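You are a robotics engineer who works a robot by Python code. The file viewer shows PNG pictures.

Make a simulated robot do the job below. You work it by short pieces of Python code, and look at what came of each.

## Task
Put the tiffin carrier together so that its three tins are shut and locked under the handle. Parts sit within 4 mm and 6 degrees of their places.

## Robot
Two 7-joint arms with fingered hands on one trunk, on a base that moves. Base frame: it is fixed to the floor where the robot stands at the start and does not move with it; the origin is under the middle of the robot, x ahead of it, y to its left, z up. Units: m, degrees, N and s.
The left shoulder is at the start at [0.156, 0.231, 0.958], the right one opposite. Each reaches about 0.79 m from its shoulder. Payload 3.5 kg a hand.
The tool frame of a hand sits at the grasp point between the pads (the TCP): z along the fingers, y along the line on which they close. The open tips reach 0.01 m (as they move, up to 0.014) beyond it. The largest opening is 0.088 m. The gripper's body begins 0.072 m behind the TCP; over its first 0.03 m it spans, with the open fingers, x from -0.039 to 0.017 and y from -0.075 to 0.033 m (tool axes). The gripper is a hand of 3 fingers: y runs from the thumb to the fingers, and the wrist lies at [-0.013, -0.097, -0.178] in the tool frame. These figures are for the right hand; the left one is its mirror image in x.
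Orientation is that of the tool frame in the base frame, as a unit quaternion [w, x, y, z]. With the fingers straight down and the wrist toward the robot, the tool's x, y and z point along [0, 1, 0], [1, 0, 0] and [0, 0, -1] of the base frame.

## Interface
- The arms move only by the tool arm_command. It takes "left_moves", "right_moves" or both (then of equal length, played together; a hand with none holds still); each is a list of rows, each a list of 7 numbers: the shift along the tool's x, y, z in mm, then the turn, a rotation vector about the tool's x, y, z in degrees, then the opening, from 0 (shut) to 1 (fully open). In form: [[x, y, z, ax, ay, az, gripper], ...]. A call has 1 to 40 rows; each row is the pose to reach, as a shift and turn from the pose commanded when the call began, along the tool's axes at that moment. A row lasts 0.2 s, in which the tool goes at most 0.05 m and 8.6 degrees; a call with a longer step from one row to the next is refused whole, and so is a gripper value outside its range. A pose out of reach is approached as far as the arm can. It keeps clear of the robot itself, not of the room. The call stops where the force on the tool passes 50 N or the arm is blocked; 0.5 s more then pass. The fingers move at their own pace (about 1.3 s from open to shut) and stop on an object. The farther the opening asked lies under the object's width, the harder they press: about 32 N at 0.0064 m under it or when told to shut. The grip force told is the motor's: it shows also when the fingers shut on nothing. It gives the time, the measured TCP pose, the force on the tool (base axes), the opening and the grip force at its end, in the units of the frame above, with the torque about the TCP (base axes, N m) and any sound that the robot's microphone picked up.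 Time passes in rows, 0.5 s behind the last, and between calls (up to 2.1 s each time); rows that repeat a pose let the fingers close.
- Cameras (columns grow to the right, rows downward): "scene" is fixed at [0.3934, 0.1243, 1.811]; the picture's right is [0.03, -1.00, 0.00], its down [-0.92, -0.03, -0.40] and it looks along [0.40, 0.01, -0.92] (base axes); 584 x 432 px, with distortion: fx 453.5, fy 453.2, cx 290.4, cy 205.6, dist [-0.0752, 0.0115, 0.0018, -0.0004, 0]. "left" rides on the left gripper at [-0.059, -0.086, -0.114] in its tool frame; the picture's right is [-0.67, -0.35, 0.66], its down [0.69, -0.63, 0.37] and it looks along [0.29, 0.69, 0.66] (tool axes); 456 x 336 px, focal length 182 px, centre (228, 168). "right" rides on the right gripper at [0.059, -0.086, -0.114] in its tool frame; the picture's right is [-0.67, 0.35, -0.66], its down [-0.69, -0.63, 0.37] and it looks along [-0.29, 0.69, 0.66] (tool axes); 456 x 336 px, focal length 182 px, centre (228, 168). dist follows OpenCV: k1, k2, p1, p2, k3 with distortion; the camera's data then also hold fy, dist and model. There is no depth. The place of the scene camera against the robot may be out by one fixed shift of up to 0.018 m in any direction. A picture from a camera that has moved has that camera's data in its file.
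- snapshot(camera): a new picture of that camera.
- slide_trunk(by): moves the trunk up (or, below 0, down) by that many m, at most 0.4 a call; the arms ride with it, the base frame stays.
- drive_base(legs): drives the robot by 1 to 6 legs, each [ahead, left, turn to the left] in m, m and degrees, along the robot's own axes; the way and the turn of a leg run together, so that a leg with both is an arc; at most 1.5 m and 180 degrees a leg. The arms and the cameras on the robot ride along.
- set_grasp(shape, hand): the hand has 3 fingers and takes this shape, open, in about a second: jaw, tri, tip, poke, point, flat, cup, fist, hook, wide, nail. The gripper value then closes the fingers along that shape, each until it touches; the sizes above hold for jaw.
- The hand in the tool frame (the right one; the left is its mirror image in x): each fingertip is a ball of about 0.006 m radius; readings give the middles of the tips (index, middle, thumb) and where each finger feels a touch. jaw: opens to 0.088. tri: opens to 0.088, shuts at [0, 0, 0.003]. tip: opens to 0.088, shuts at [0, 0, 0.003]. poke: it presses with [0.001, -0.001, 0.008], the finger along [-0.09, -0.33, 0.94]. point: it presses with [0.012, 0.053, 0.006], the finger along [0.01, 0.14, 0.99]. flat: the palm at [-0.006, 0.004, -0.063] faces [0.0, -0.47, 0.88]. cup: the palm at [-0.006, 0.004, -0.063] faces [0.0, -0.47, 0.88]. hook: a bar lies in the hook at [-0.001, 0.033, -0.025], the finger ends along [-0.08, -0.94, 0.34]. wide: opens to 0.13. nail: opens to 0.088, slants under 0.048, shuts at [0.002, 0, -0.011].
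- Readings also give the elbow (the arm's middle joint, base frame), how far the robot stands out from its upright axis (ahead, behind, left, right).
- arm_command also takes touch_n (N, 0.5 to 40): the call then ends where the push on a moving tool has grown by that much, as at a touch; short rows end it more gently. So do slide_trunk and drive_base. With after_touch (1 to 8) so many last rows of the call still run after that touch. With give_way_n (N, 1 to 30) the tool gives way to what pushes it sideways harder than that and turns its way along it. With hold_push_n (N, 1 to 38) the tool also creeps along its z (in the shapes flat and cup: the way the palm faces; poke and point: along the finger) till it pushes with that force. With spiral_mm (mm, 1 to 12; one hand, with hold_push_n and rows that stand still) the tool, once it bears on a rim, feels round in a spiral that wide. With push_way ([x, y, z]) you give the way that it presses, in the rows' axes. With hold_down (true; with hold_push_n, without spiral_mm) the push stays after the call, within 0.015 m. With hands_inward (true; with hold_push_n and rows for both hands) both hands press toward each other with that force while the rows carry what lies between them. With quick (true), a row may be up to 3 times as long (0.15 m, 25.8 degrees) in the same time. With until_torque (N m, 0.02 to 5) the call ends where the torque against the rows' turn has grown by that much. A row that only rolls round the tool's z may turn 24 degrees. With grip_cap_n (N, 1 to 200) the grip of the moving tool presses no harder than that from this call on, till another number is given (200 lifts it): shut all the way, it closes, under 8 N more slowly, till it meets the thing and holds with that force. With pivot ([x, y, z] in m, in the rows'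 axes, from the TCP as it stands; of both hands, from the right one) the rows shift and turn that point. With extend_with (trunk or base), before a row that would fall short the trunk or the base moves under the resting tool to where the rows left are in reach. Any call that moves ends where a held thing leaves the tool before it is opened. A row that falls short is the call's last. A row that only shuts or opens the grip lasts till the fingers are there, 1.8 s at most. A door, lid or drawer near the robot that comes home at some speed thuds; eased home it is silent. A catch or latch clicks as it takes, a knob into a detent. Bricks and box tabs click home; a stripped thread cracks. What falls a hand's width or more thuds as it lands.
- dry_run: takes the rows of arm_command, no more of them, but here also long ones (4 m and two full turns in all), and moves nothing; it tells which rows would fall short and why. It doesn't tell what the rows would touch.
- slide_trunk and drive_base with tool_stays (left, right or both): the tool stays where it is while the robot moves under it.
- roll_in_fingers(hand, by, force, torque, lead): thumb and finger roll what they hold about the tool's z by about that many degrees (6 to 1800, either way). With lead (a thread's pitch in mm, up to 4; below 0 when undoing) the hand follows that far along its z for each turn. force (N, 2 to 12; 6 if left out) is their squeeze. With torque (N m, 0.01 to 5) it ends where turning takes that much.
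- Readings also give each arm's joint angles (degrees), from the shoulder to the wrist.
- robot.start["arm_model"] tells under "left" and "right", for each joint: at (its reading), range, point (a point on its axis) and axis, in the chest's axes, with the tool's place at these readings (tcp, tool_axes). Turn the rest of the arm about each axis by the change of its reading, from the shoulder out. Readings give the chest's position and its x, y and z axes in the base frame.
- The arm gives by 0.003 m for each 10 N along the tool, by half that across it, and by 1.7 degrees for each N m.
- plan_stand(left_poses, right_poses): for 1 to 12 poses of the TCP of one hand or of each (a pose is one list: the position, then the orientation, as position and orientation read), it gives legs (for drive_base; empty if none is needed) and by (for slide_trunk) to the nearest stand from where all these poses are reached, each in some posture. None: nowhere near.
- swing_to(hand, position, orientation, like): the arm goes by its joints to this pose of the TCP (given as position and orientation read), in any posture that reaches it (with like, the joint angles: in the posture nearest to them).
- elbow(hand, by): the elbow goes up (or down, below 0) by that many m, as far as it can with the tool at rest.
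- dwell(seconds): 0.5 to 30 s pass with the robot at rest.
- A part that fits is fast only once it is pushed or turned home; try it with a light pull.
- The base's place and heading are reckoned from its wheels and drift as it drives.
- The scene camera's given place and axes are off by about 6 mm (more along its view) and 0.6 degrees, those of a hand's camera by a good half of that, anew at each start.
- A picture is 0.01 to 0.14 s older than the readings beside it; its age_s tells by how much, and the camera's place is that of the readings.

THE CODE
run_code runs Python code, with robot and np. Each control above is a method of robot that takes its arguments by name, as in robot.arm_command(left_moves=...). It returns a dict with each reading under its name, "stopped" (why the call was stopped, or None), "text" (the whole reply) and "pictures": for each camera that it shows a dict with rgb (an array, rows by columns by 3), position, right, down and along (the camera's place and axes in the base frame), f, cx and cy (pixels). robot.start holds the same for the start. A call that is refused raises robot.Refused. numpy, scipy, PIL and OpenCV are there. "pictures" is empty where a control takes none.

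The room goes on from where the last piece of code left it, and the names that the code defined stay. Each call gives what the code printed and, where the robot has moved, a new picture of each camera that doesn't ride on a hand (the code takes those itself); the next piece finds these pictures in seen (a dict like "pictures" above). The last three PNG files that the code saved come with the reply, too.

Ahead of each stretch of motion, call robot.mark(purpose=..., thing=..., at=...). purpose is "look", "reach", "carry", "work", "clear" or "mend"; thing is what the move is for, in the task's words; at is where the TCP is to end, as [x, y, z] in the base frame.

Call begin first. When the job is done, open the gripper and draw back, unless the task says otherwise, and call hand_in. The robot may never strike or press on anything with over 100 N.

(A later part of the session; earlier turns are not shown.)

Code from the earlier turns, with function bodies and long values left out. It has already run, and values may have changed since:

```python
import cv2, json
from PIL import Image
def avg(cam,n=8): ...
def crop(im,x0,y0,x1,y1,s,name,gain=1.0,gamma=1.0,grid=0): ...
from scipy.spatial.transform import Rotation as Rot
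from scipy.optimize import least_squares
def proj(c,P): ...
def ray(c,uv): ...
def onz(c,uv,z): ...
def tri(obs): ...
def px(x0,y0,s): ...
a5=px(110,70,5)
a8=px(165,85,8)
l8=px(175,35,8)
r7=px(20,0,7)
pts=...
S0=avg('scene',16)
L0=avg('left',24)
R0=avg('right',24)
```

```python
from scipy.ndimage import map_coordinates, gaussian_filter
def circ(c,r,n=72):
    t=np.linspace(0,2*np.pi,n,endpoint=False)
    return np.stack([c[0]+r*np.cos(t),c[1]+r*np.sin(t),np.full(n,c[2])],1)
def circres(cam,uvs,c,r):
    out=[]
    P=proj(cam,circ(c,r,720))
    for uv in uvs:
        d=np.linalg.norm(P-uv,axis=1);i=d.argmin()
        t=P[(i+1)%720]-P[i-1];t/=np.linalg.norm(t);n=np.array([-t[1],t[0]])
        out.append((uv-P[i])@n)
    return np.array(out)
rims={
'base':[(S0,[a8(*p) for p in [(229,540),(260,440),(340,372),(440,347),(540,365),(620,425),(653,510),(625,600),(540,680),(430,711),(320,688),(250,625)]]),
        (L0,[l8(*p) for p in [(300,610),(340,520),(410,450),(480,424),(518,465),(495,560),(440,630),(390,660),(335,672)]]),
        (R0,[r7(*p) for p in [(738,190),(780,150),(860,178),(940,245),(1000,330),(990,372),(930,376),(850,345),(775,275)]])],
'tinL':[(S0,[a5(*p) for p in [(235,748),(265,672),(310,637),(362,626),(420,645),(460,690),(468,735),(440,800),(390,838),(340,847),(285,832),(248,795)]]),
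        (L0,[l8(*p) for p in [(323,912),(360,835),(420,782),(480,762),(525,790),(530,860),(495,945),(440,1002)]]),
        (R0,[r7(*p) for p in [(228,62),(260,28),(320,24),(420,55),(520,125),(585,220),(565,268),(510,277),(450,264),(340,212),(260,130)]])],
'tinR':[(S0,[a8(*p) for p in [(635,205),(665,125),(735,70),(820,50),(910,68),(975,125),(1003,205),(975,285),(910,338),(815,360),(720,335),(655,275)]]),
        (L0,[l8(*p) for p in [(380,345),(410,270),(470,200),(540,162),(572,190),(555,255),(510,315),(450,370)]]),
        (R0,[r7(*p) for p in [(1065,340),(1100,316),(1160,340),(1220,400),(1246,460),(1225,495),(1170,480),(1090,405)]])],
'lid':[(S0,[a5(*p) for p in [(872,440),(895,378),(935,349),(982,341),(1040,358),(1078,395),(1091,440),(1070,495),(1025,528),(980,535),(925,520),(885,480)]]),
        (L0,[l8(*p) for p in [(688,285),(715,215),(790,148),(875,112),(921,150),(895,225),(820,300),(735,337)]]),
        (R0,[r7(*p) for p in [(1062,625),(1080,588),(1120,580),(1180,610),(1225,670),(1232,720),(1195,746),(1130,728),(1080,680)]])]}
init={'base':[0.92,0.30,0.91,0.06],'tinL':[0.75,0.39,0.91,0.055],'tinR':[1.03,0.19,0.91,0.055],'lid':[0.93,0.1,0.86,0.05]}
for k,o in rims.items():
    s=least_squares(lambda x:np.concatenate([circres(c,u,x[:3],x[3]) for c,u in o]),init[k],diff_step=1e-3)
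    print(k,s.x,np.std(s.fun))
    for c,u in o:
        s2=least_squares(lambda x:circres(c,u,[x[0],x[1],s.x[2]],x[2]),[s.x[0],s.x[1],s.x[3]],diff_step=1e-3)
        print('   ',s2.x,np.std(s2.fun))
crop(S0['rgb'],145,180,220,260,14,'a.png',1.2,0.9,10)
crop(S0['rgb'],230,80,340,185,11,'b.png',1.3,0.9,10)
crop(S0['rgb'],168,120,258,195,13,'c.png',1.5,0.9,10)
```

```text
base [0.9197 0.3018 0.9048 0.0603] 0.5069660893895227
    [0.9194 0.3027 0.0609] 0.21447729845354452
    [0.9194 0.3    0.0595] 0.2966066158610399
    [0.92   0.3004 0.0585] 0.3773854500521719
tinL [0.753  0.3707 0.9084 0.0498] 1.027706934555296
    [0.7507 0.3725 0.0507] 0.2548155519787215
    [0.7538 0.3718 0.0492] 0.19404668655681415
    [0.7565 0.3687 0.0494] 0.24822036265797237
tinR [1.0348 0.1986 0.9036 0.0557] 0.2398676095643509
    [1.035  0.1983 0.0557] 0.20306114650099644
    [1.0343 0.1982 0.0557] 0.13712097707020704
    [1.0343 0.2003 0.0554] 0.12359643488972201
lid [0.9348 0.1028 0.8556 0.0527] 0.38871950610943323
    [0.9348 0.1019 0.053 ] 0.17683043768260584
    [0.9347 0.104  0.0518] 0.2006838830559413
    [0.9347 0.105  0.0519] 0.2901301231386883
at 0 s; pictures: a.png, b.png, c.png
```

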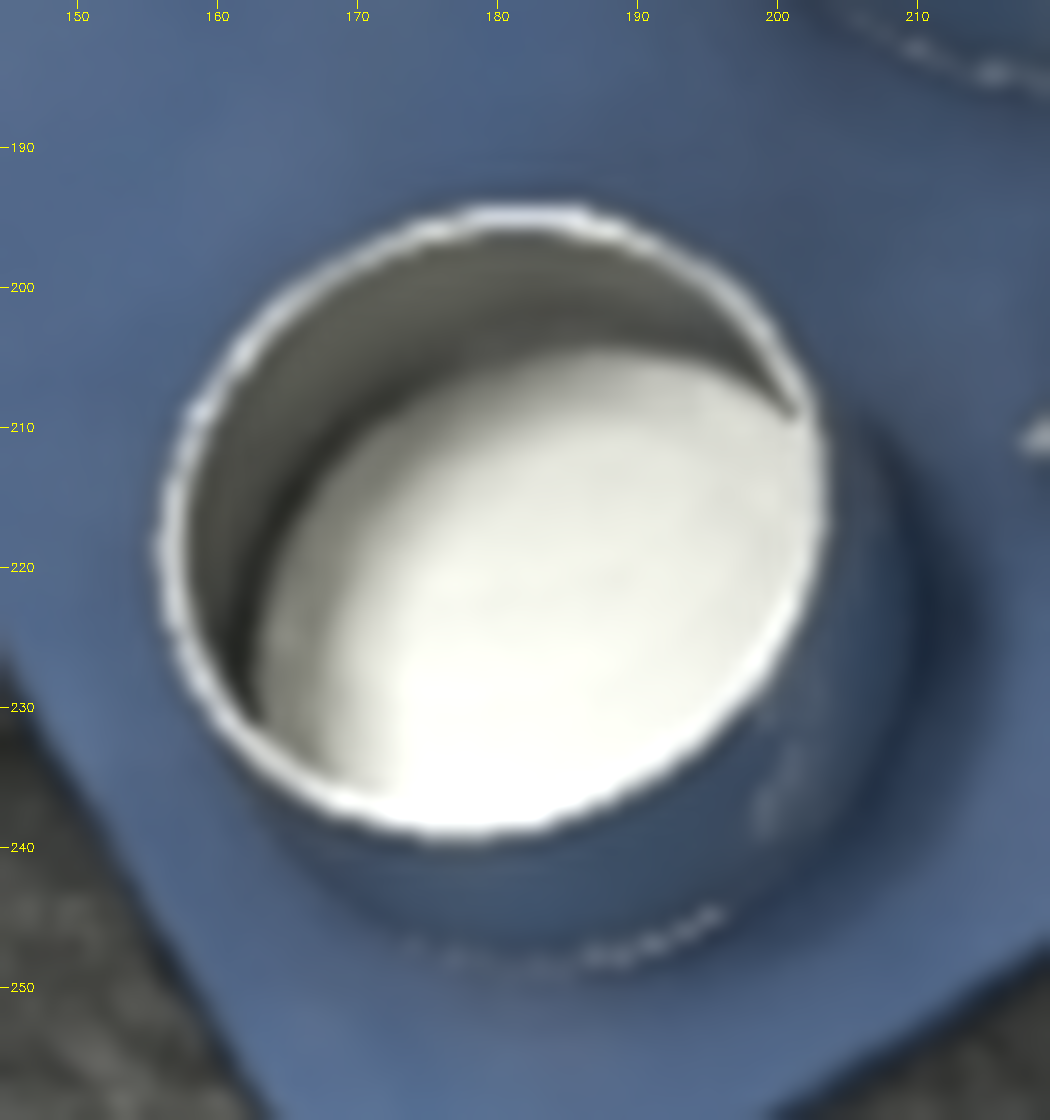

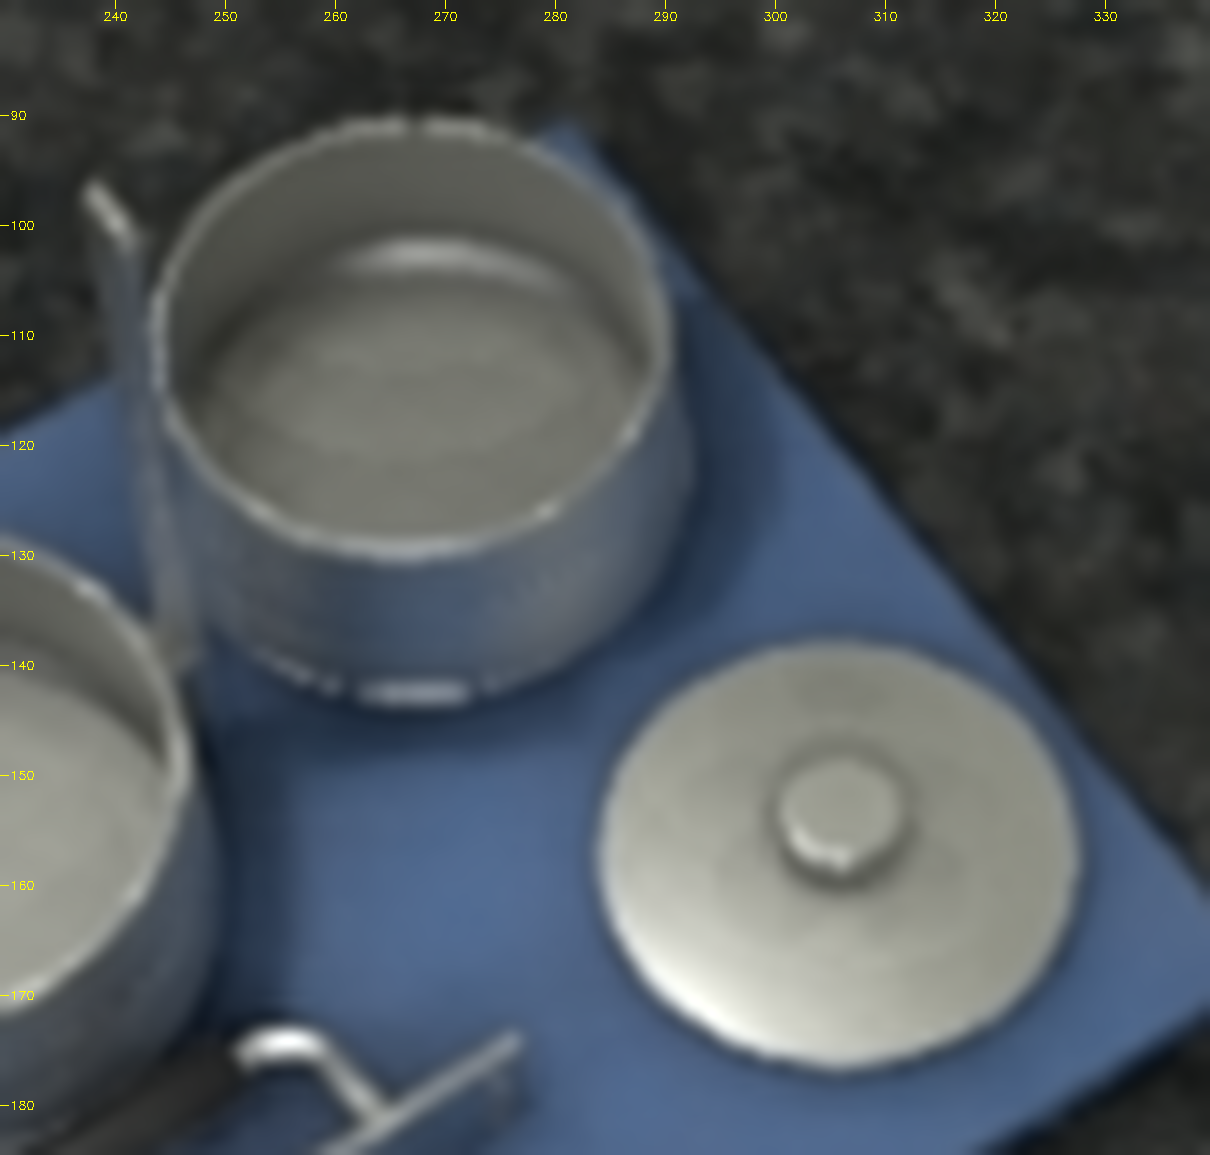

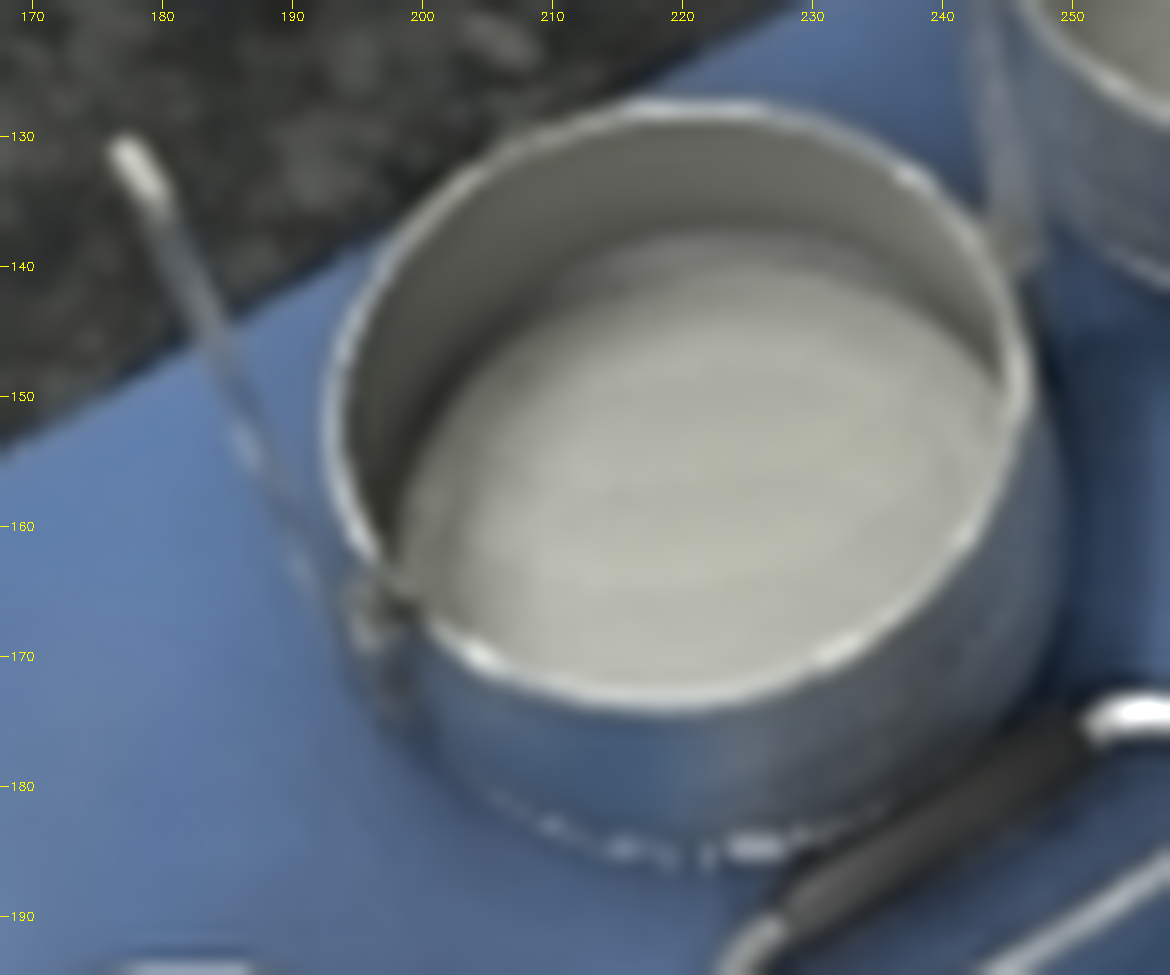

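```python
TH=np.radians(36.3)
U=np.array([np.cos(TH),np.sin(TH),0]);V=np.array([-np.sin(TH),np.cos(TH),0]);Z=np.array([0,0,1.])
def W(u,v,z): return u*U+v*V+z*Z
def UV(P): P=np.asarray(P); return np.stack([P@U,P@V,P@Z],-1)
def q2R(q): return Rot.from_quat([q[1],q[2],q[3],q[0]]).as_matrix()
def R2q(R): x,y,z,w=Rot.from_matrix(R).as_quat(); return [w,x,y,z]
def axes(y,z):
    z=np.array(z,float);z/=np.linalg.norm(z);y=np.array(y,float);y-=z*(y@z);y/=np.linalg.norm(y);return np.stack([np.cross(y,z),y,z],1)
def rot(ax,deg): return Rot.from_rotvec(np.radians(deg)*np.array(ax,float)/np.linalg.norm(ax)).as_matrix()
Rd=axes(U,-Z)
def pose(p,R): return [float(a) for a in list(p)+R2q(R)]
for k,o in pts.items(): print(k,UV(tri(o)[0]))
rp=[pose(W(.952,-.453,.89),Rd),pose(W(.952,-.453,1.11),Rd),pose(W(.92,-.301,1.11),Rd),pose(W(.92,-.301,.94),Rd),pose(W(.815,-.47,.865),Rd)]
lp=[pose(W(.8265,-.147,.89),Rd),pose(W(.8265,-.147,1.11),Rd),pose(W(.92,-.301,1.11),Rd),pose(W(.92,-.301,.99),Rd),pose(W(.92,-.301,.99),Rd)]
print(robot.plan_stand(left_poses=lp,right_poses=rp))
for nm,y in (('y=-V',-V),('y=+V',V)):
    Rp=rot(V,-12)@axes(y,-Z); Rf=rot(V,-90)@Rp
    print(nm,UV(Rp.T),UV(Rf.T))
    hp=[pose(W(.825,-.301,.862),Rp),pose(W(.92,-.301,1.05),Rf),pose(W(.92,-.301,1.09),Rf)]
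    print(' right',robot.plan_stand(right_poses=rp+hp))
    print(' left',robot.plan_stand(left_poses=lp+hp))
```

```text
matFL [ 0.7415 -0.0706  0.8506]
matFR [ 0.7431 -0.5314  0.8482]
upL [ 0.923  -0.2317  1.0428]
upR [ 0.9232 -0.3737  1.0439]
knob [ 0.8166 -0.4685  0.8667]
pegL [ 0.7523 -0.2544  0.8611]
pegR [ 0.7532 -0.3455  0.8603]
plateL [ 0.8037 -0.2223  0.8759]
plateR [ 0.8107 -0.3811  0.8709]
bailL [ 0.8372 -0.2571  0.8615]
bailR [ 0.8372 -0.3429  0.8647]
{'stopped': None, 'text': 'legs: [[0.45, 0.075, 0.0], [0.0, 0.0, 30.0]]\nby: 0.1', 'legs': [[0.45, 0.075, 0.0], [0.0, 0.0, 30.0]], 'by': 0.1, 'pictures': {}}
y=-V [[ 0.9781 -0.      0.2079]
 [ 0.     -1.      0.    ]
 [ 0.2079 -0.     -0.9781]] [[-0.2079 -0.      0.9781]
 [ 0.     -1.      0.    ]
 [ 0.9781  0.      0.2079]]
 right {'stopped': None, 'text': 'legs: [[0.375, 0.15, 0.0], [0.0, 0.0, 30.0]]\nby: 0.0', 'legs': [[0.375, 0.15, 0.0], [0.0, 0.0, 30.0]], 'by': 0.0, 'pictures': {}}
 left {'stopped': None, 'text': 'legs: [[0.3, 0.0, 0.0]]\nby: 0.1', 'legs': [[0.3, 0.0, 0.0]], 'by': 0.1, 'pictures': {}}
y=+V [[-0.9781  0.     -0.2079]
 [-0.      1.     -0.    ]
 [ 0.2079 -0.     -0.9781]] [[ 0.2079  0.     -0.9781]
 [-0.      1.     -0.    ]
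 [ 0.9781  0.      0.2079]]
 right {'stopped': None, 'text': 'legs: [[0.375, 0.225, 0.0], [0.0, 0.0, 30.0]]\nby: 0.0', 'legs': [[0.375, 0.225, 0.0], [0.0, 0.0, 30.0]], 'by': 0.0, 'pictures': {}}
 left {'stopped': None, 'text': 'legs: [[0.3, 0.0, 0.0]]\nby: 0.1', 'legs': [[0.3, 0.0, 0.0]], 'by': 0.1, 'pictures': {}}
at 0 s; pictures: scene
```

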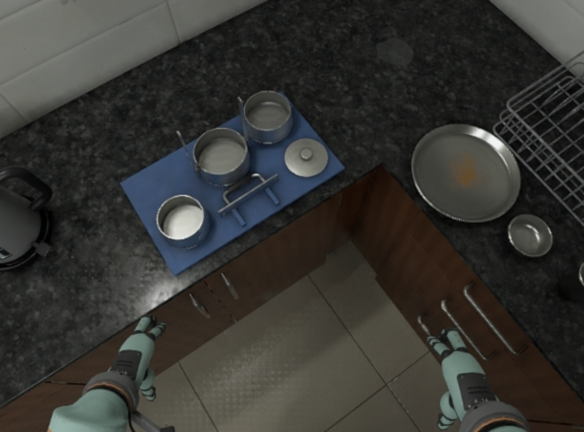

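```python
AM=robot.start['arm_model']
st=robot.start
def fk(side,q,full=False):
    m=AM[side];R=np.eye(3);t=np.zeros(3);pts_=[];axs=[]
    for i in range(7):
        a=np.array(m['axis'][i]);a=a/np.linalg.norm(a);p=np.array(m['point'][i])
        pts_.append(R@p+t);axs.append(R@a)
        Ri=Rot.from_rotvec(a*np.radians(q[i]-m['at'][i])).as_matrix()
        t=R@(p-Ri@p)+t;R=R@Ri
    P=R@np.array(m['tcp'])+t;T=R@np.array(m['tool_axes']).T
    return (P,T,np.array(pts_),np.array(axs)) if full else (P,T)
Cp=np.array(st['chest position']);Ca=np.array(st['chest axes']).T
for s in ('left','right'):
    P,T=fk(s,st[s+'_joint angles']);print(Cp+Ca@P,st[s+'_position']);print(Ca@T,q2R(st[s+'_orientation']))
    tips=np.array(st[s+'_position'])+np.array(st[s+'_fingertips'])@q2R(st[s+'_orientation']).T
    print(proj(S0,tips))
def overlay(cam,box,s,name,sets,gain=1.3,gamma=0.85,grid=10,rad=2):
    x0,y0,x1,y1=box
    c=crop(cam['rgb'],x0,y0,x1,y1,s,name,gain,gamma,grid)
    cols=[(255,0,0),(0,255,0),(255,0,255),(0,255,255),(255,160,0),(255,255,255)]
    for i,P in enumerate(sets):
        for uv in proj(cam,P):
            if np.all(np.abs(uv)<5000): cv2.circle(c,(int(round((uv[0]-x0+.5)*s)),int(round((uv[1]-y0+.5)*s))),rad,cols[i%6],-1)
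    Image.fromarray(c).save(name)
def tipsW(r,s): return np.array(r[s+'_position'])+np.array(r[s+'_fingertips'])@q2R(r[s+'_orientation']).T
overlay(S0,(90,300,200,432),8,'a.png',[tipsW(st,'left')])
overlay(S0,(410,310,540,432),8,'b.png',[tipsW(st,'right')])
overlay(L0,(100,100,330,300),5,'c.png',[tipsW(st,'left')])
```

```text
[0.4456 0.3251 1.1085] [0.4504, 0.3267, 1.1041]
[[ 0.0002  1.      0.0041]
 [ 1.     -0.0002  0.0003]
 [ 0.0002  0.0041 -1.    ]] [[-0.      1.     -0.0014]
 [ 1.     -0.     -0.0014]
 [-0.0014 -0.0014 -1.    ]]
[[164.4467 320.8948]
 [155.9781 320.4753]
 [152.8407 388.3837]]
[ 0.4222 -0.0606  1.2082] [0.4266, -0.0592, 1.2065]
[[ 0.001   1.      0.0032]
 [ 1.     -0.001  -0.0002]
 [-0.0001  0.0032 -1.    ]] [[ 0.      1.     -0.0014]
 [ 1.      0.      0.0014]
 [ 0.0014 -0.0014 -1.    ]]
[[427.9868 334.6112]
 [438.2502 334.0084]
 [438.5835 415.9175]]
at 0 s; pictures: a.png, b.png, c.png
```

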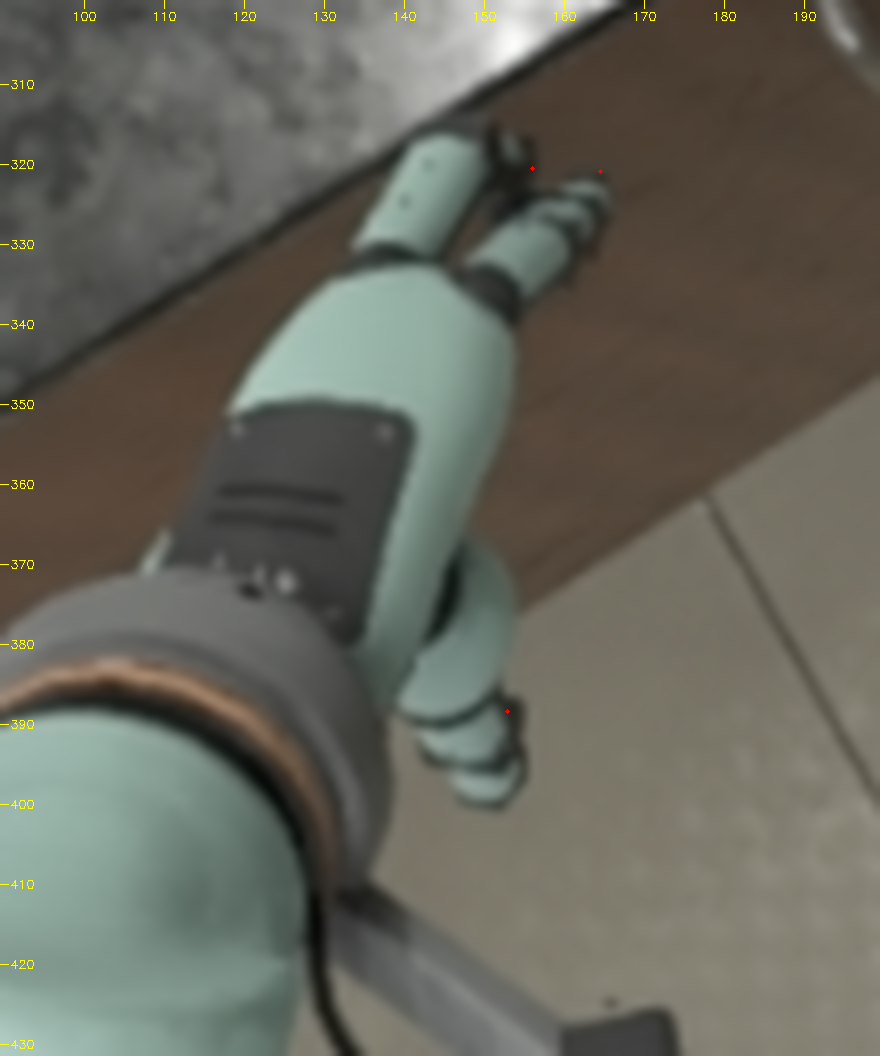

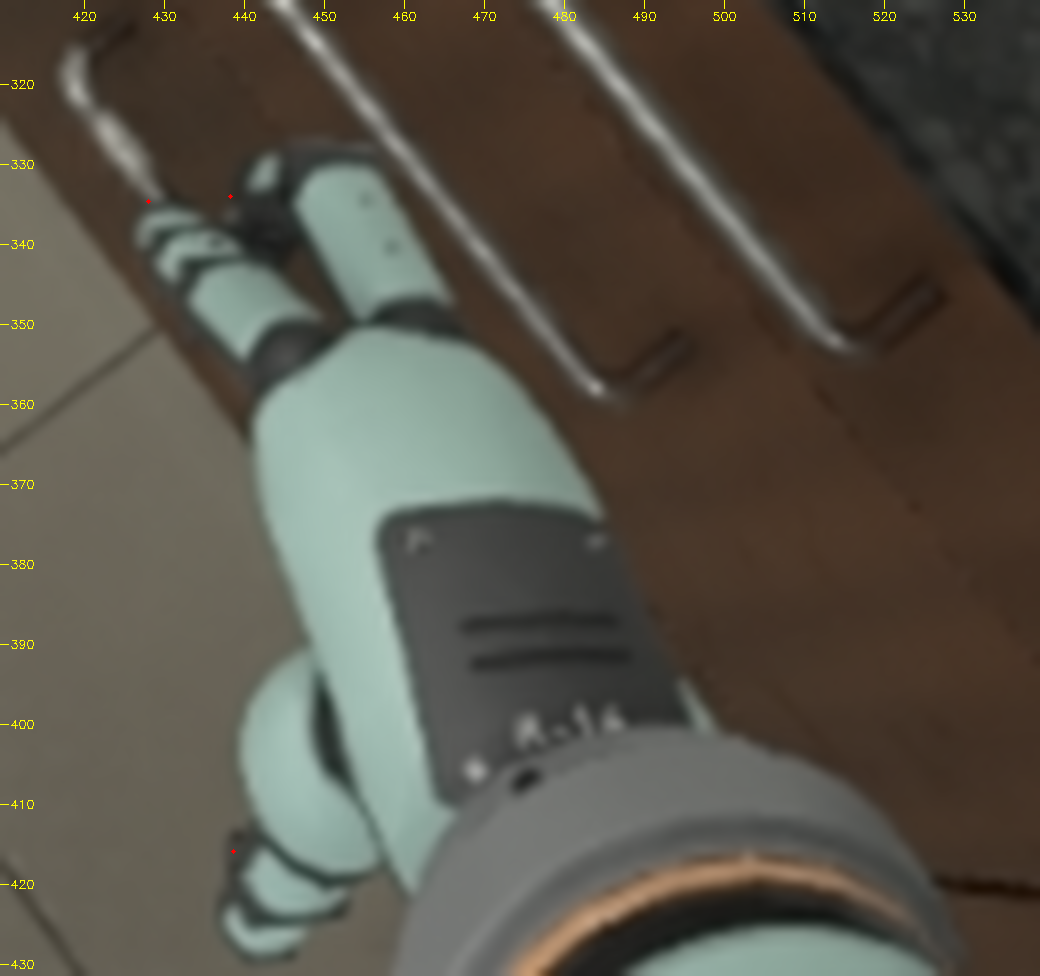

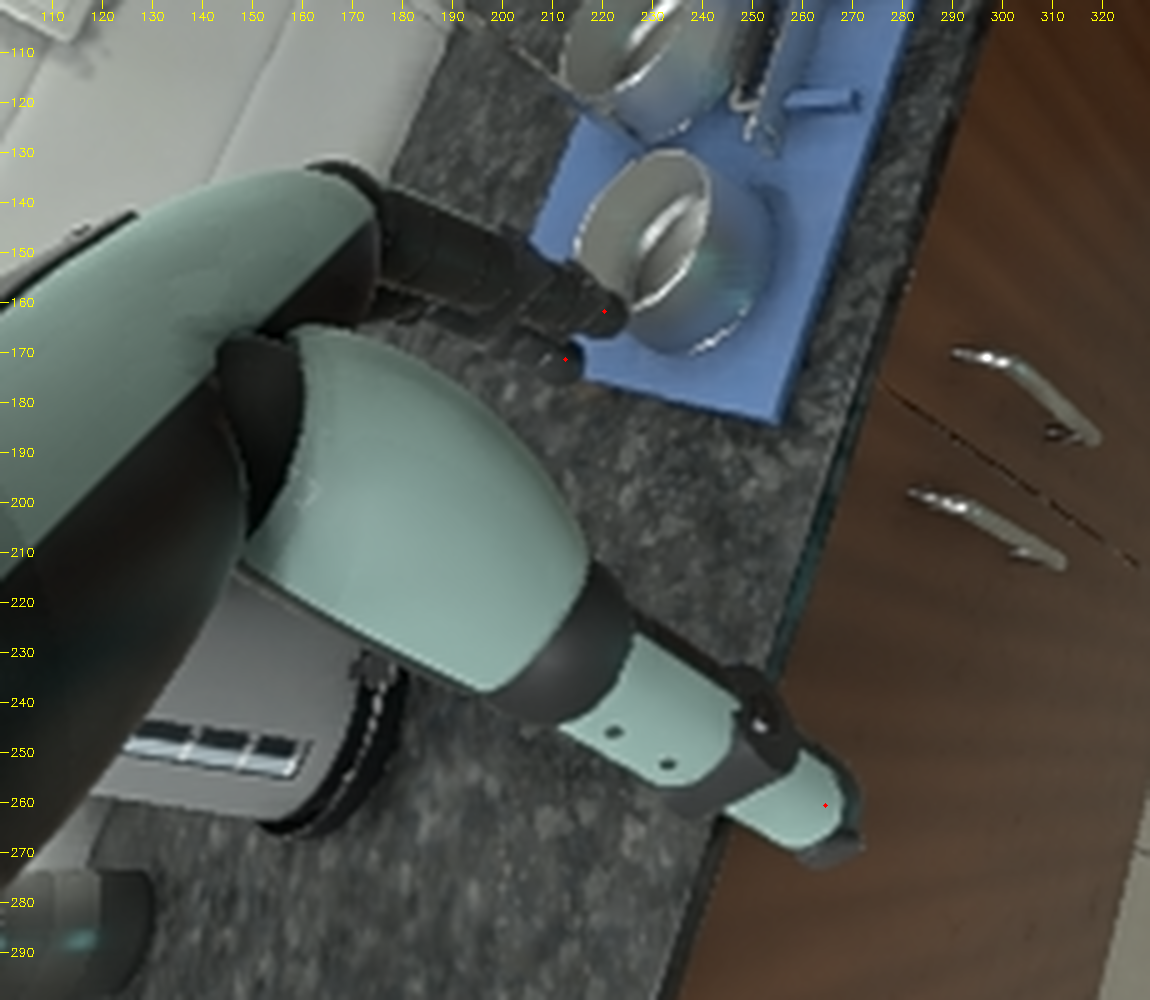

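```python
from scipy.spatial.transform import Slerp
def ikstep(side,q,P,R,it=12):
    lo,hi=np.array(AM[side]['range']).T;mid=(lo+hi)/2;half=(hi-lo)/2
    q=np.array(q,float)
    for k in range(it):
        p,T,ps,ax=fk(side,q,True)
        e=np.r_[P-p,0.25*Rot.from_matrix(R@T.T).as_rotvec()]
        J=np.r_[np.cross(ax,p-ps).T,0.25*ax.T]
        s=(q-mid)/half
        g=-0.03*np.sign(s)*np.abs(s)**7 if k<it-4 else np.zeros(7)
        w=np.ones(7)
        for _ in range(2):
            Jw=J*w;Ji=Jw.T@np.linalg.inv(Jw@Jw.T+1e-5*np.eye(6))
            dq=w*(Ji@e+(np.eye(7)-Ji@Jw)@(g*w))
            bad=((q>=hi-0.5)&(dq>0))|((q<=lo+0.5)&(dq<0))
            if not bad.any():break
            w[bad]=0
        dq=np.degrees(dq);m=np.abs(dq).max()
        if m>8:dq*=8/m
        q=np.clip(q+dq,lo,hi)
    p,T,ps,ax=fk(side,q,True)
    return q,np.linalg.norm(P-p),np.degrees(np.linalg.norm(Rot.from_matrix(R@T.T).as_rotvec())),ps
def simpath(side,q,CP,CA,wps,verbose=True):
    p,T=fk(side,q);p=CP+CA@p;T=CA@T;worst=0
    for name,P,R in wps:
        n=int(max(np.linalg.norm(P-p)/0.03,np.degrees(Rot.from_matrix(R@T.T).magnitude())/7,1))+1
        sl=Slerp([0,1],Rot.from_matrix([T,R]));me=0;ma=0
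        for t in np.linspace(0,1,n+1)[1:]:
            q,e,a,ps=ikstep(side,q,CA.T@(p+(P-p)*t-CP),CA.T@sl(t).as_matrix());me=max(me,e);ma=max(ma,a)
        if verbose: print(f'  {name:8s} err {me*1000:.0f}mm {ma:.1f}deg q',np.round(q).astype(int),'elbow',np.round(UV(CP+CA@ps[3]),2))
        worst=max(worst,me+ma*0.004);p,T=P,R
    return q,worst
def chest(u,v,h,dz,pitch=24.2,dx=0.097):
    Rb=rot(Z,h);return W(u,v,0)+Rb@np.array([dx,0,0.953+dz]),Rb@rot([0,1,0],pitch)
def seq(side):
    if side=='right':
        return [('overR',W(.952,-.453,1.0),Rd),('R',W(.952,-.453,.89),Rd),('up',W(.952,-.453,1.11),Rd),('over',W(.92,-.301,1.11),Rd),('set',W(.92,-.301,.94),Rd),('up',W(.92,-.301,1.07),Rd),('lid',W(.815,-.47,.865),Rd),('lidset',W(.92,-.301,1.03),Rd)]
    return [('overL',W(.8265,-.147,1.0),Rd),('L',W(.8265,-.147,.89),Rd),('up',W(.8265,-.147,1.11),Rd),('over',W(.92,-.301,1.11),Rd),('set',W(.92,-.301,.99),Rd),('back',W(.8,-.15,1.1),Rd)]
for (u,v,dz) in [(0.34,-0.22,0.0),(0.34,-0.22,0.15)]:
    CP,CA=chest(u,v,36.3,dz,pitch=24-40*dz,dx=0.097-0.15*dz)
    for side in ('right','left'):
        print(u,v,dz,side)
        q,w=simpath(side,st[side+'_joint angles'],CP,CA,seq(side))
        for nm,y in (('y=-V',-V),('y=+V',V)):
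            Rp=rot(V,-12)@axes(y,-Z); Rf=rot(V,-90)@Rp
            print(' ',nm)
            simpath(side,q,CP,CA,[('pre',W(.79,-.301,.98),Rp),('pick',W(.825,-.301,.862),Rp),('lift',W(.79,-.301,.96),Rp),('turn',W(.86,-.301,1.11),Rf),('set',W(.92,-.301,1.05),Rf)])
```

```text
0.34 -0.22 0.0 right
  overR    err 0mm 0.0deg q [ 136   81  -81  101 -121   97 -159] elbow [ 0.67 -0.66  1.09]
  R        err 0mm 0.0deg q [ 125   84  -85  112 -125   82 -144] elbow [ 0.67 -0.68  1.06]
  up       err 0mm 0.0deg q [ 165   73 -107   81 -104   98 -172] elbow [ 0.64 -0.62  1.17]
  over     err 0mm 0.0deg q [ 161   56  -93   82 -111  106 -156] elbow [ 0.68 -0.54  1.19]
  set      err 0mm 0.0deg q [ 142   62  -91  109 -123   92 -129] elbow [ 0.72 -0.58  1.12]
  up       err 0mm 0.0deg q [ 155   59  -89   90 -115  104 -149] elbow [ 0.69 -0.56  1.17]
  lid      err 0mm 0.0deg q [ 131  105  -90  144 -128   85 -133] elbow [ 0.57 -0.73  1.05]
  lidset   err 0mm 0.0deg q [ 148   61  -85   97 -120  104 -144] elbow [ 0.71 -0.57  1.14]
  y=-V
  pre      err 0mm 0.0deg q [ 161   45  -98  107 -119  149  -65] elbow [ 0.69 -0.48  1.19]
  pick     err 0mm 0.0deg q [ 145   41 -100  111 -120  133  -45] elbow [ 0.75 -0.47  1.13]
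  lift     err 0mm 0.0deg q [ 162   45 -101  109 -112  141  -57] elbow [ 0.69 -0.48  1.19]
  turn     err 59mm 10.7deg q [ 170   32 -118  113 -164  144   -7] elbow [ 0.67 -0.41  1.21]
  set      err 44mm 6.9deg q [ 170   25 -130  114 -164  137    7] elbow [ 0.67 -0.38  1.2 ]
  y=+V
  pre      err 47mm 27.9deg q [ 170   83 -121  135  -90   42 -172] elbow [ 0.61 -0.66  1.15]
  pick     err 126mm 25.7deg q [ 170   61 -147  134  -85    0 -172] elbow [ 0.65 -0.57  1.19]
  lift     err 100mm 15.9deg q [ 170   77 -125  141  -97   32 -172] elbow [ 0.62 -0.64  1.16]
  turn     err 46mm 18.7deg q [ 163   90 -104  144 -164   51 -172] elbow [ 0.6  -0.68  1.12]
  set      err 37mm 23.3deg q [ 141   90  -88  137 -164   42 -172] elbow [ 0.63 -0.69  1.09]
0.34 -0.22 0.0 left
  overL    err 0mm 0.0deg q [ 138   63  -66  119  133 -122  129] elbow [0.72 0.15 1.11]
  L        err 0mm 0.0deg q [ 127   62  -72  131  115 -113  135] elbow [0.74 0.15 1.07]
  up       err 0mm 0.0deg q [ 155   61  -73  100  146 -127  119] elbow [0.68 0.12 1.17]
  over     err 0mm 0.0deg q [ 151   26  -70   55  127 -125  105] elbow [ 0.72 -0.06  1.15]
  set      err 0mm 0.0deg q [ 139   31  -73   80  117 -115  116] elbow [ 0.76 -0.01  1.1 ]
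  back     err 0mm 0.0deg q [ 157   63  -73  105  148 -126  123] elbow [0.67 0.13 1.18]
  y=-V
  pre      err 0mm 0.0deg q [ 116   35  -41  106  122 -104   38] elbow [0.79 0.04 1.  ]
  pick     err 0mm 0.0deg q [ 98  32 -44 110 105 -98  28] elbow [0.79 0.05 0.9 ]
  lift     err 0mm 0.0deg q [ 114   35  -42  109  119 -102   37] elbow [0.8  0.04 0.99]
  turn     err 0mm 0.0deg q [117  38 -52 127  42 -95   9] elbow [0.79 0.05 1.01]
  set      err 0mm 0.0deg q [108  40 -58 122  25 -79   6] elbow [0.79 0.07 0.96]
  y=+V
  pre      err 83mm 23.9deg q [ 170   19 -120   79  164 -104  172] elbow [ 0.66 -0.09  1.2 ]
  pick     err 75mm 22.4deg q [ 170    8 -133   85  164  -83  172] elbow [ 0.65 -0.14  1.18]
  lift     err 79mm 23.1deg q [ 170   18 -122   81  164 -100  172] elbow [ 0.66 -0.1   1.2 ]
  turn     err 155mm 46.0deg q [ 163  -23 -147    2  154 -128  172] elbow [ 0.62 -0.25  1.06]
  set      err 81mm 54.2deg q [ 147  -23 -147    2  138 -129  172] elbow [ 0.66 -0.24  1.  ]
0.34 -0.22 0.15 right
  overR    err 0mm 0.0deg q [ 113   80  -86  109 -128   76 -140] elbow [ 0.66 -0.68  1.2 ]
  R        err 0mm 0.0deg q [ 102   76  -92  110 -140   64 -125] elbow [ 0.68 -0.67  1.16]
  up       err 0mm 0.0deg q [ 130   79  -90  101 -117   85 -153] elbow [ 0.65 -0.66  1.25]
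  over     err 0mm 0.0deg q [ 137   59  -91  102 -120   91 -133] elbow [ 0.7  -0.57  1.28]
  set      err 0mm 0.0deg q [ 121   55  -99  112 -138   78 -110] elbow [ 0.73 -0.57  1.21]
  up       err 0mm 0.0deg q [ 136   59  -96  106 -121   85 -126] elbow [ 0.7  -0.57  1.27]
  lid      err 0mm 0.0deg q [ 108   90 -109  140 -160   68 -105] elbow [ 0.61 -0.71  1.18]
  lidset   err 0mm 0.0deg q [ 131   59  -96  109 -126   83 -121] elbow [ 0.71 -0.57  1.25]
  y=-V
  pre      err 0mm 0.0deg q [ 136   38 -100  114 -119  128  -36] elbow [ 0.74 -0.47  1.27]
  pick     err 0mm 0.0deg q [ 123   30 -108  106 -125  115  -28] elbow [ 0.77 -0.45  1.19]
  lift     err 0mm 0.0deg q [ 137   36 -104  115 -115  121  -31] elbow [ 0.74 -0.46  1.27]
  turn     err 0mm 0.0deg q [ 163    8 -134  121 -149  132   32] elbow [ 0.64 -0.3   1.33]
  set      err 0mm 0.0deg q [ 151    2 -143  108 -150  124   37] elbow [ 0.68 -0.29  1.27]
  y=+V
  pre      err 47mm 15.0deg q [ 164   67 -142  133  -93    8 -172] elbow [ 0.62 -0.6   1.34]
  pick     err 54mm 8.6deg q [ 136   54 -139  120 -145   -3 -132] elbow [ 0.72 -0.56  1.26]
  lift     err 1mm 0.1deg q [ 160   57 -147  129 -164  -11  -98] elbow [ 0.65 -0.56  1.34]
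  turn     err 42mm 31.9deg q [ 113   92  -75  144 -164   41 -172] elbow [ 0.6  -0.71  1.21]
  set      err 91mm 37.5deg q [  92   93  -59  144 -164   40 -172] elbow [ 0.6  -0.72  1.17]
0.34 -0.22 0.15 left
  overL    err 0mm 0.0deg q [ 109   58  -69  130  105 -114  133] elbow [0.73 0.15 1.17]
  L        err 0mm 0.0deg q [  95   53  -77  131   83 -110  136] elbow [0.74 0.15 1.1 ]
  up       err 0mm 0.0deg q [ 127   62  -69  121  123 -114  125] elbow [0.71 0.15 1.25]
  over     err 0mm 0.0deg q [ 129   29  -73   79  111 -111  113] elbow [ 0.75 -0.02  1.24]
  set      err 0mm 0.0deg q [ 118   28  -79   88   97 -102  119] elbow [ 0.77 -0.01  1.18]
  back     err 0mm 0.0deg q [ 133   63  -76  126  123 -109  128] elbow [0.69 0.15 1.27]
  y=-V
  pre      err 0mm 0.0deg q [ 98  38 -59 114  99 -79  26] elbow [0.77 0.08 1.09]
  pick     err 0mm 0.0deg q [ 84  34 -63 106  84 -70  13] elbow [0.75 0.08 1.01]
  lift     err 0mm 0.0deg q [ 95  37 -60 115  96 -78  26] elbow [0.77 0.08 1.08]
  turn     err 0mm 0.0deg q [102  38 -77 130  13 -92  26] elbow [0.77 0.07 1.11]
  set      err 0mm 0.0deg q [ 98  38 -85 117  -3 -78  31] elbow [0.77 0.08 1.08]
  y=+V
  pre      err 39mm 16.6deg q [ 170    3 -135   94  164  -71  172] elbow [ 0.6  -0.16  1.33]
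  pick     err 36mm 16.0deg q [ 156   -9 -142   84  164  -64  172] elbow [ 0.64 -0.2   1.25]
  lift     err 37mm 16.3deg q [ 170    1 -136   95  164  -67  172] elbow [ 0.6  -0.17  1.33]
  turn     err 147mm 54.6deg q [ 170  -10 -147   47  154  -88  172] elbow [ 0.59 -0.21  1.29]
  set      err 133mm 59.1deg q [ 170   -6 -147   61  150  -72  172] elbow [ 0.6  -0.2   1.31]
at 0 s; pictures: none, as the robot has not moved
```

```python
robot.mark(purpose='reach',thing='middle tin of the tiffin carrier',at=[0.76,0.22,1.33])
r=robot.slide_trunk(by=0.13); print(r['text'])
r=robot.drive_base(legs=[[0.38,-0.10,36.3]]); print(r['text'])
last=r
S1=avg('scene',8);L1=avg('left',8);R1=avg('right',8)
print(S1['position'],S1['along'])
crop(L1['rgb'],0,0,456,336,2,'left.png');crop(R1['rgb'],0,0,456,336,2,'right.png')
```

```text
time_s: 2.1
left_position: [0.4518, 0.3281, 1.2342]
left_orientation: [0.0, 0.706, 0.708, -0.001]
left_contact_force: [-0.7, -0.9, 0.2]
left_ft_torque: [0.0, 0.01, 0.06]
left_finger_gap: 0.0874
left_grasp_force: 0.1
left_shape: jaw
left_fingertips: [[-0.0048, 0.0491, 0.0011], [0.009, 0.0495, 0.0027], [0.0, -0.0496, 0.001]]
left_joint angles: [109.5, 94.5, -48.2, 104.2, 139.6, -122.4, 81.6]
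left_elbow: [0.19, 0.4957, 1.2324]
right_position: [0.4281, -0.0598, 1.3326]
right_orientation: [-0.001, 0.707, 0.707, -0.002]
right_contact_force: [0.2, -0.6, 0.3]
right_ft_torque: [0.0, 0.01, 0.0]
right_finger_gap: 0.0876
right_grasp_force: 0.0
right_shape: jaw
right_fingertips: [[0.005, 0.0492, 0.0025], [-0.009, 0.0503, 0.0033], [0.0, -0.0497, 0.0007]]
right_joint angles: [158.7, 54.4, -88.9, 82.7, -108.2, 118.2, -158.2]
right_elbow: [0.2252, -0.3092, 1.3865]
trunk travel left (down, up): [-0.184, 0.27]
robot x, y, heading: [-0.0016, 0.0003, 0.1]
stands out: [0.516, 0.246, 0.561, 0.375]
chest position: [0.0328, 0.0015, 1.1063]
chest axes: [[0.9807, -0.0002, -0.1953], [0.0, 1.0, -0.001], [0.1953, 0.001, 0.9807]]
time_s: 4.7
left_position: [0.5368, 0.5539, 1.236]
left_orientation: [0.002, 0.447, 0.895, 0.0]
left_contact_force: [-0.2, 0.4, -0.3]
left_ft_torque: [0.01, 0.02, 0.0]
left_finger_gap: 0.0874
left_grasp_force: 0.0
left_shape: jaw
left_fingertips: [[-0.0048, 0.0491, 0.0011], [0.009, 0.0495, 0.0027], [0.0, -0.0496, 0.001]]
left_joint angles: [109.8, 94.7, -48.1, 104.4, 139.9, -122.6, 81.8]
left_elbow: [0.2286, 0.5303, 1.2317]
right_position: [0.7487, 0.2323, 1.3369]
right_orientation: [0.002, 0.447, 0.894, 0.002]
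right_contact_force: [0.2, -0.1, -0.5]
right_ft_torque: [-0.02, 0.01, 0.02]
right_finger_gap: 0.0876
right_grasp_force: 0.2
right_shape: jaw
right_fingertips: [[0.005, 0.0492, 0.0025], [-0.009, 0.0503, 0.0033], [0.0, -0.0497, 0.0007]]
right_joint angles: [159.0, 54.4, -88.9, 82.7, -108.3, 118.5, -158.3]
right_elbow: [0.7433, -0.0919, 1.3899]
trunk travel left (down, up): [-0.184, 0.27]
robot x, y, heading: [0.3735, 0.0241, 37.0]
stands out: [0.511, 0.254, 0.562, 0.375]
chest position: [0.3977, 0.0434, 1.1059]
chest axes: [[0.7852, 0.5886, -0.1925], [-0.6, 0.8, -0.0012], [0.1533, 0.1165, 0.9813]]
[0.3934 0.1243 1.811 ] [ 0.396   0.0108 -0.9182]
at 5 s; pictures: scene, left.png, right.png
```

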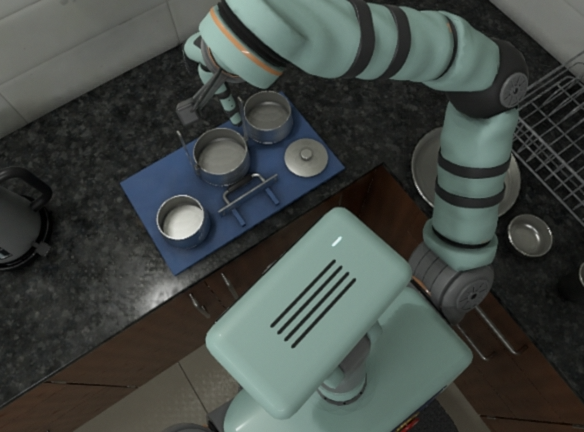

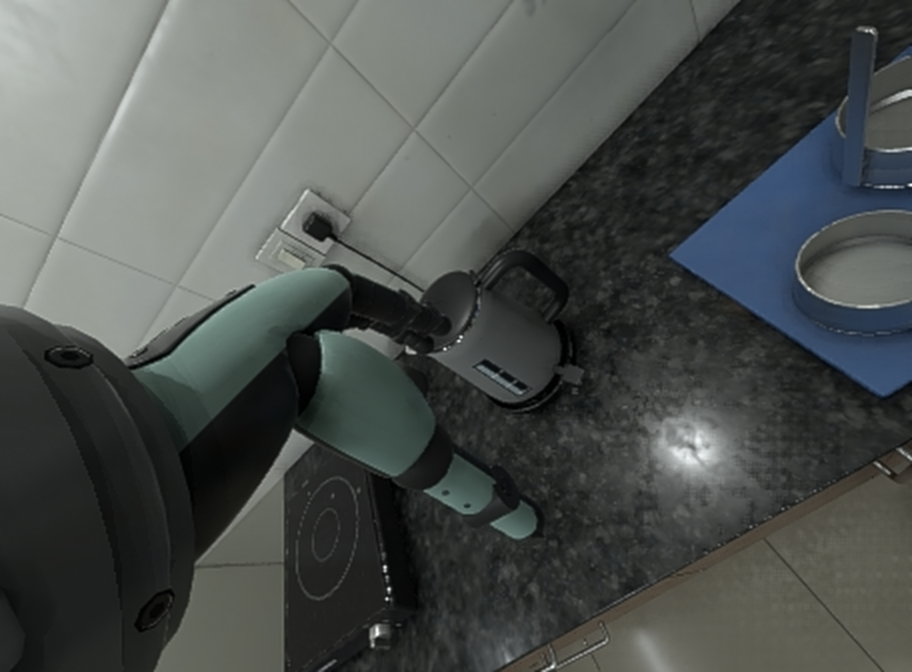

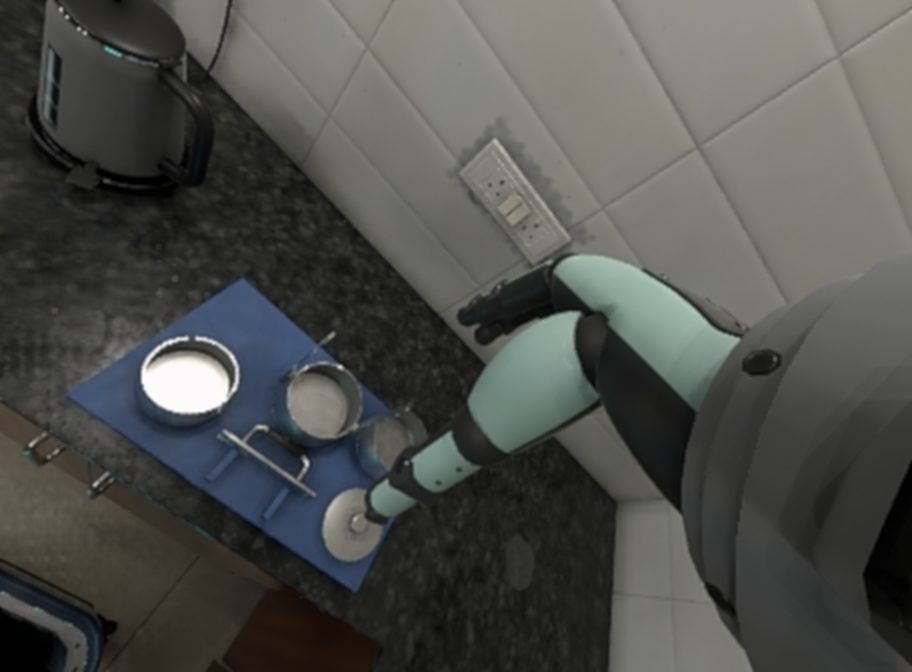

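```python
from scipy.interpolate import CubicSpline, PchipInterpolator
state={'last':last,'g':{'left':1.0,'right':1.0}}
def cur(side):
    r=state['last'];return np.array(r[side+'_position']),q2R(r[side+'_orientation'])
def path(side,wps,step=0.04,astep=7.0,n=None,g=None,start=None,ease=True):
    """wps: list of (P,R); smooth path through them"""
    p0,R0_=cur(side) if start is None else start
    Ps=[p0]+[np.array(w[0],float) for w in wps];Rs=[R0_]+[w[1] for w in wps]
    d=[max(np.linalg.norm(Ps[i+1]-Ps[i])/step,np.degrees(Rot.from_matrix(Rs[i+1]@Rs[i].T).magnitude())/astep,1e-3) for i in range(len(wps))]
    s=np.r_[0,np.cumsum(d)]
    f=PchipInterpolator(s,np.array(Ps)) if len(wps)>1 else (lambda t:Ps[0]+(Ps[1]-Ps[0])*t/s[-1])
    sl=Slerp(s,Rot.from_matrix(Rs))
    N=n or int(np.ceil(s[-1]))+(2 if ease else 0)
    g0=state['g'][side];g1=g0 if g is None else g
    while True:
        w=np.ones(N)
        if ease and N>=4: w[0]=w[-1]=0.35;w[1]=w[-2]=0.75
        ts=np.clip(np.cumsum(w)/w.sum()*s[-1],0,s[-1])
        rows=[np.r_[R0_.T@(f(t)-p0)*1000,np.degrees(Rot.from_matrix(R0_.T@sl(t).as_matrix()).as_rotvec()),g0+(g1-g0)*min(1,(i+1)/max(1,N*0.7))] for i,t in enumerate(ts)]
        A=np.vstack([np.zeros(7),rows])
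        if n or (np.linalg.norm(np.diff(A[:,:3],axis=0),axis=1).max()<49 and np.linalg.norm(np.diff(A[:,3:6],axis=0),axis=1).max()<8.4):break
        N+=1
    return [[round(float(x),3) for x in r] for r in rows]
def show(r,sides=('left','right')):
    print('t',r['time_s'],'stopped:',r['stopped'])
    for s in sides:
        R=q2R(r[s+'_orientation'])
        print(s,'uvz',UV(r[s+'_position']),'y',UV(R[:,1]),'z',UV(R[:,2]),'F',np.round(UV(r[s+'_contact_force']),1),'T',np.round(UV(r[s+'_ft_torque']),2),'gap',r[s+'_finger_gap'],'grip',r[s+'_grasp_force'])
        print('    q',r[s+'_joint angles'],'elbow',np.round(UV(r[s+'_elbow']),2),'tips',r[s+'_fingertips'])
    std={'time_s','trunk travel left (down, up)','robot x, y, heading','stands out','chest position','chest axes'}|{s+'_'+k for s in('left','right') for k in('position','orientation','contact_force','ft_torque','finger_gap','grasp_force','shape','fingertips','joint angles','elbow')}
    for ln in r['text'].split('\n'):
        if ln.split(':')[0] not in std: print('  >>',ln)
def cmd(left=None,right=None,**kw):
    a={}
    if left is not None:a['left_moves']=left;state['g']['left']=left[-1][6]
    if right is not None:a['right_moves']=right;state['g']['right']=right[-1][6]
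    r=robot.arm_command(**a,**kw);state['last']=r
    show(r,[s for s,m in(('left',left),('right',right)) if m is not None]);return r
def both(lw,rw,gl=None,gr=None,**kw):
    n=max(len(path('left',lw,**kw)),len(path('right',rw,**kw)))
    return path('left',lw,n=n,g=gl,**kw),path('right',rw,n=n,g=gr,**kw)
def dry(left=None,right=None):
    a={}
    if left is not None:a['left_moves']=left
    if right is not None:a['right_moves']=right
    print(robot.dry_run(**a)['text'])
views=[]
def look(tag,cams=('scene','left','right'),n=8):
    out={}
    for c in cams:
        out[c]=avg(c,n)
        if c!='scene': out[c]['tcp']=cur(c); out[c]['side']=c
    views.append((tag,out));return out
for c,s in ((L1,'left'),(R1,'right')): c['tcp']=cur(s);c['side']=s
robot.mark(purpose='reach',thing='middle tin (right hand) and top tin (left hand)',at=W(.93,-.44,1.11).tolist())
state['last']=robot.set_grasp(shape='wide',hand='right')
state['last']=robot.set_grasp(shape='wide',hand='left')
show(state['last'])
l,r_=both([(W(.80,-.10,1.09),Rd)],[(W(.93,-.44,1.11),Rd)])
dry(l,r_)
```

```text
t 6.5 stopped: None
left uvz [0.7635 0.1291 1.2346] y [0.9999 0.0108 0.0009] z [ 0.0009 -0.0018 -1.    ] F [0.5 0.7 0.5] T [-0.03 -0.02  0.01] gap 0.1283 grip 0.1
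    q [109.7, 94.5, -48.2, 104.2, 139.8, -122.5, 81.7] elbow [0.5  0.29 1.23] tips [[-0.0046, 0.0691, -0.0116], [0.009, 0.0697, -0.0115], [0.0004, -0.071, -0.0116]]
right uvz [ 0.7448 -0.2582  1.3344] y [0.9999 0.0108 0.    ] z [ 0.  0. -1.] F [-0.5  0.1 -0.6] T [-0.03 -0.   -0.01] gap 0.1292 grip 0.1
    q [158.9, 54.4, -88.9, 82.5, -108.3, 118.4, -158.3] elbow [ 0.54 -0.51  1.39] tips [[0.0047, 0.0708, -0.012], [-0.009, 0.0712, -0.0106], [0.0003, -0.0713, -0.0127]]
every row is in reach
left fingertips at the last pose, as now bent (base frame): [[0.763, 0.428, 1.103], [0.755, 0.44, 1.103], [0.648, 0.35, 1.104]]
right fingertips at the last pose, as now bent (base frame): [[1.063, 0.24, 1.125], [1.072, 0.229, 1.124], [0.952, 0.152, 1.126]]
at 7 s; pictures: scene
```

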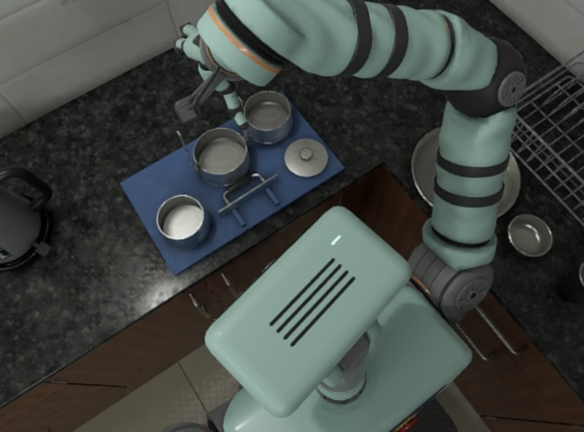

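```python
cmd(l,r_)
v2=look('approach1')
crop(v2['left']['rgb'],0,0,456,336,3,'left.png',1.2,0.85,20);crop(v2['right']['rgb'],0,0,456,336,3,'right.png',1.2,0.85,20)
```

```text
t 10.0 stopped: None
left uvz [ 0.7986 -0.1011  1.0915] y [ 1.      0.0037 -0.0018] z [-0.0018 -0.0009 -1.    ] F [ 0.4 -0.7  0.2] T [-0.    0.03 -0.01] gap 0.1294 grip 0.1
    q [109.0, 61.0, -62.5, 118.3, 115.6, -115.0, 118.6] elbow [0.64 0.19 1.22] tips [[-0.0054, 0.0699, -0.0118], [0.0096, 0.0715, -0.0111], [0.0002, -0.0716, -0.0128]]
right uvz [ 0.9325 -0.4406  1.1143] y [ 1.      0.0019 -0.0036] z [-0.0036 -0.0018 -1.    ] F [-0.4 -0.2 -0.4] T [0.01 0.01 0.  ] gap 0.1293 grip 0.1
    q [122.0, 72.9, -91.3, 90.1, -113.4, 80.7, -157.1] elbow [ 0.6  -0.62  1.26] tips [[0.0047, 0.0708, -0.012], [-0.009, 0.0712, -0.0106], [0.0003, -0.0713, -0.0127]]
  >> left joints allow a turn about the tool's z of: [110.0, -80.0]
  >> right joints allow a turn about the tool's z of: [110.0, -10.0]
at 10 s; pictures: scene, left.png, right.png
```

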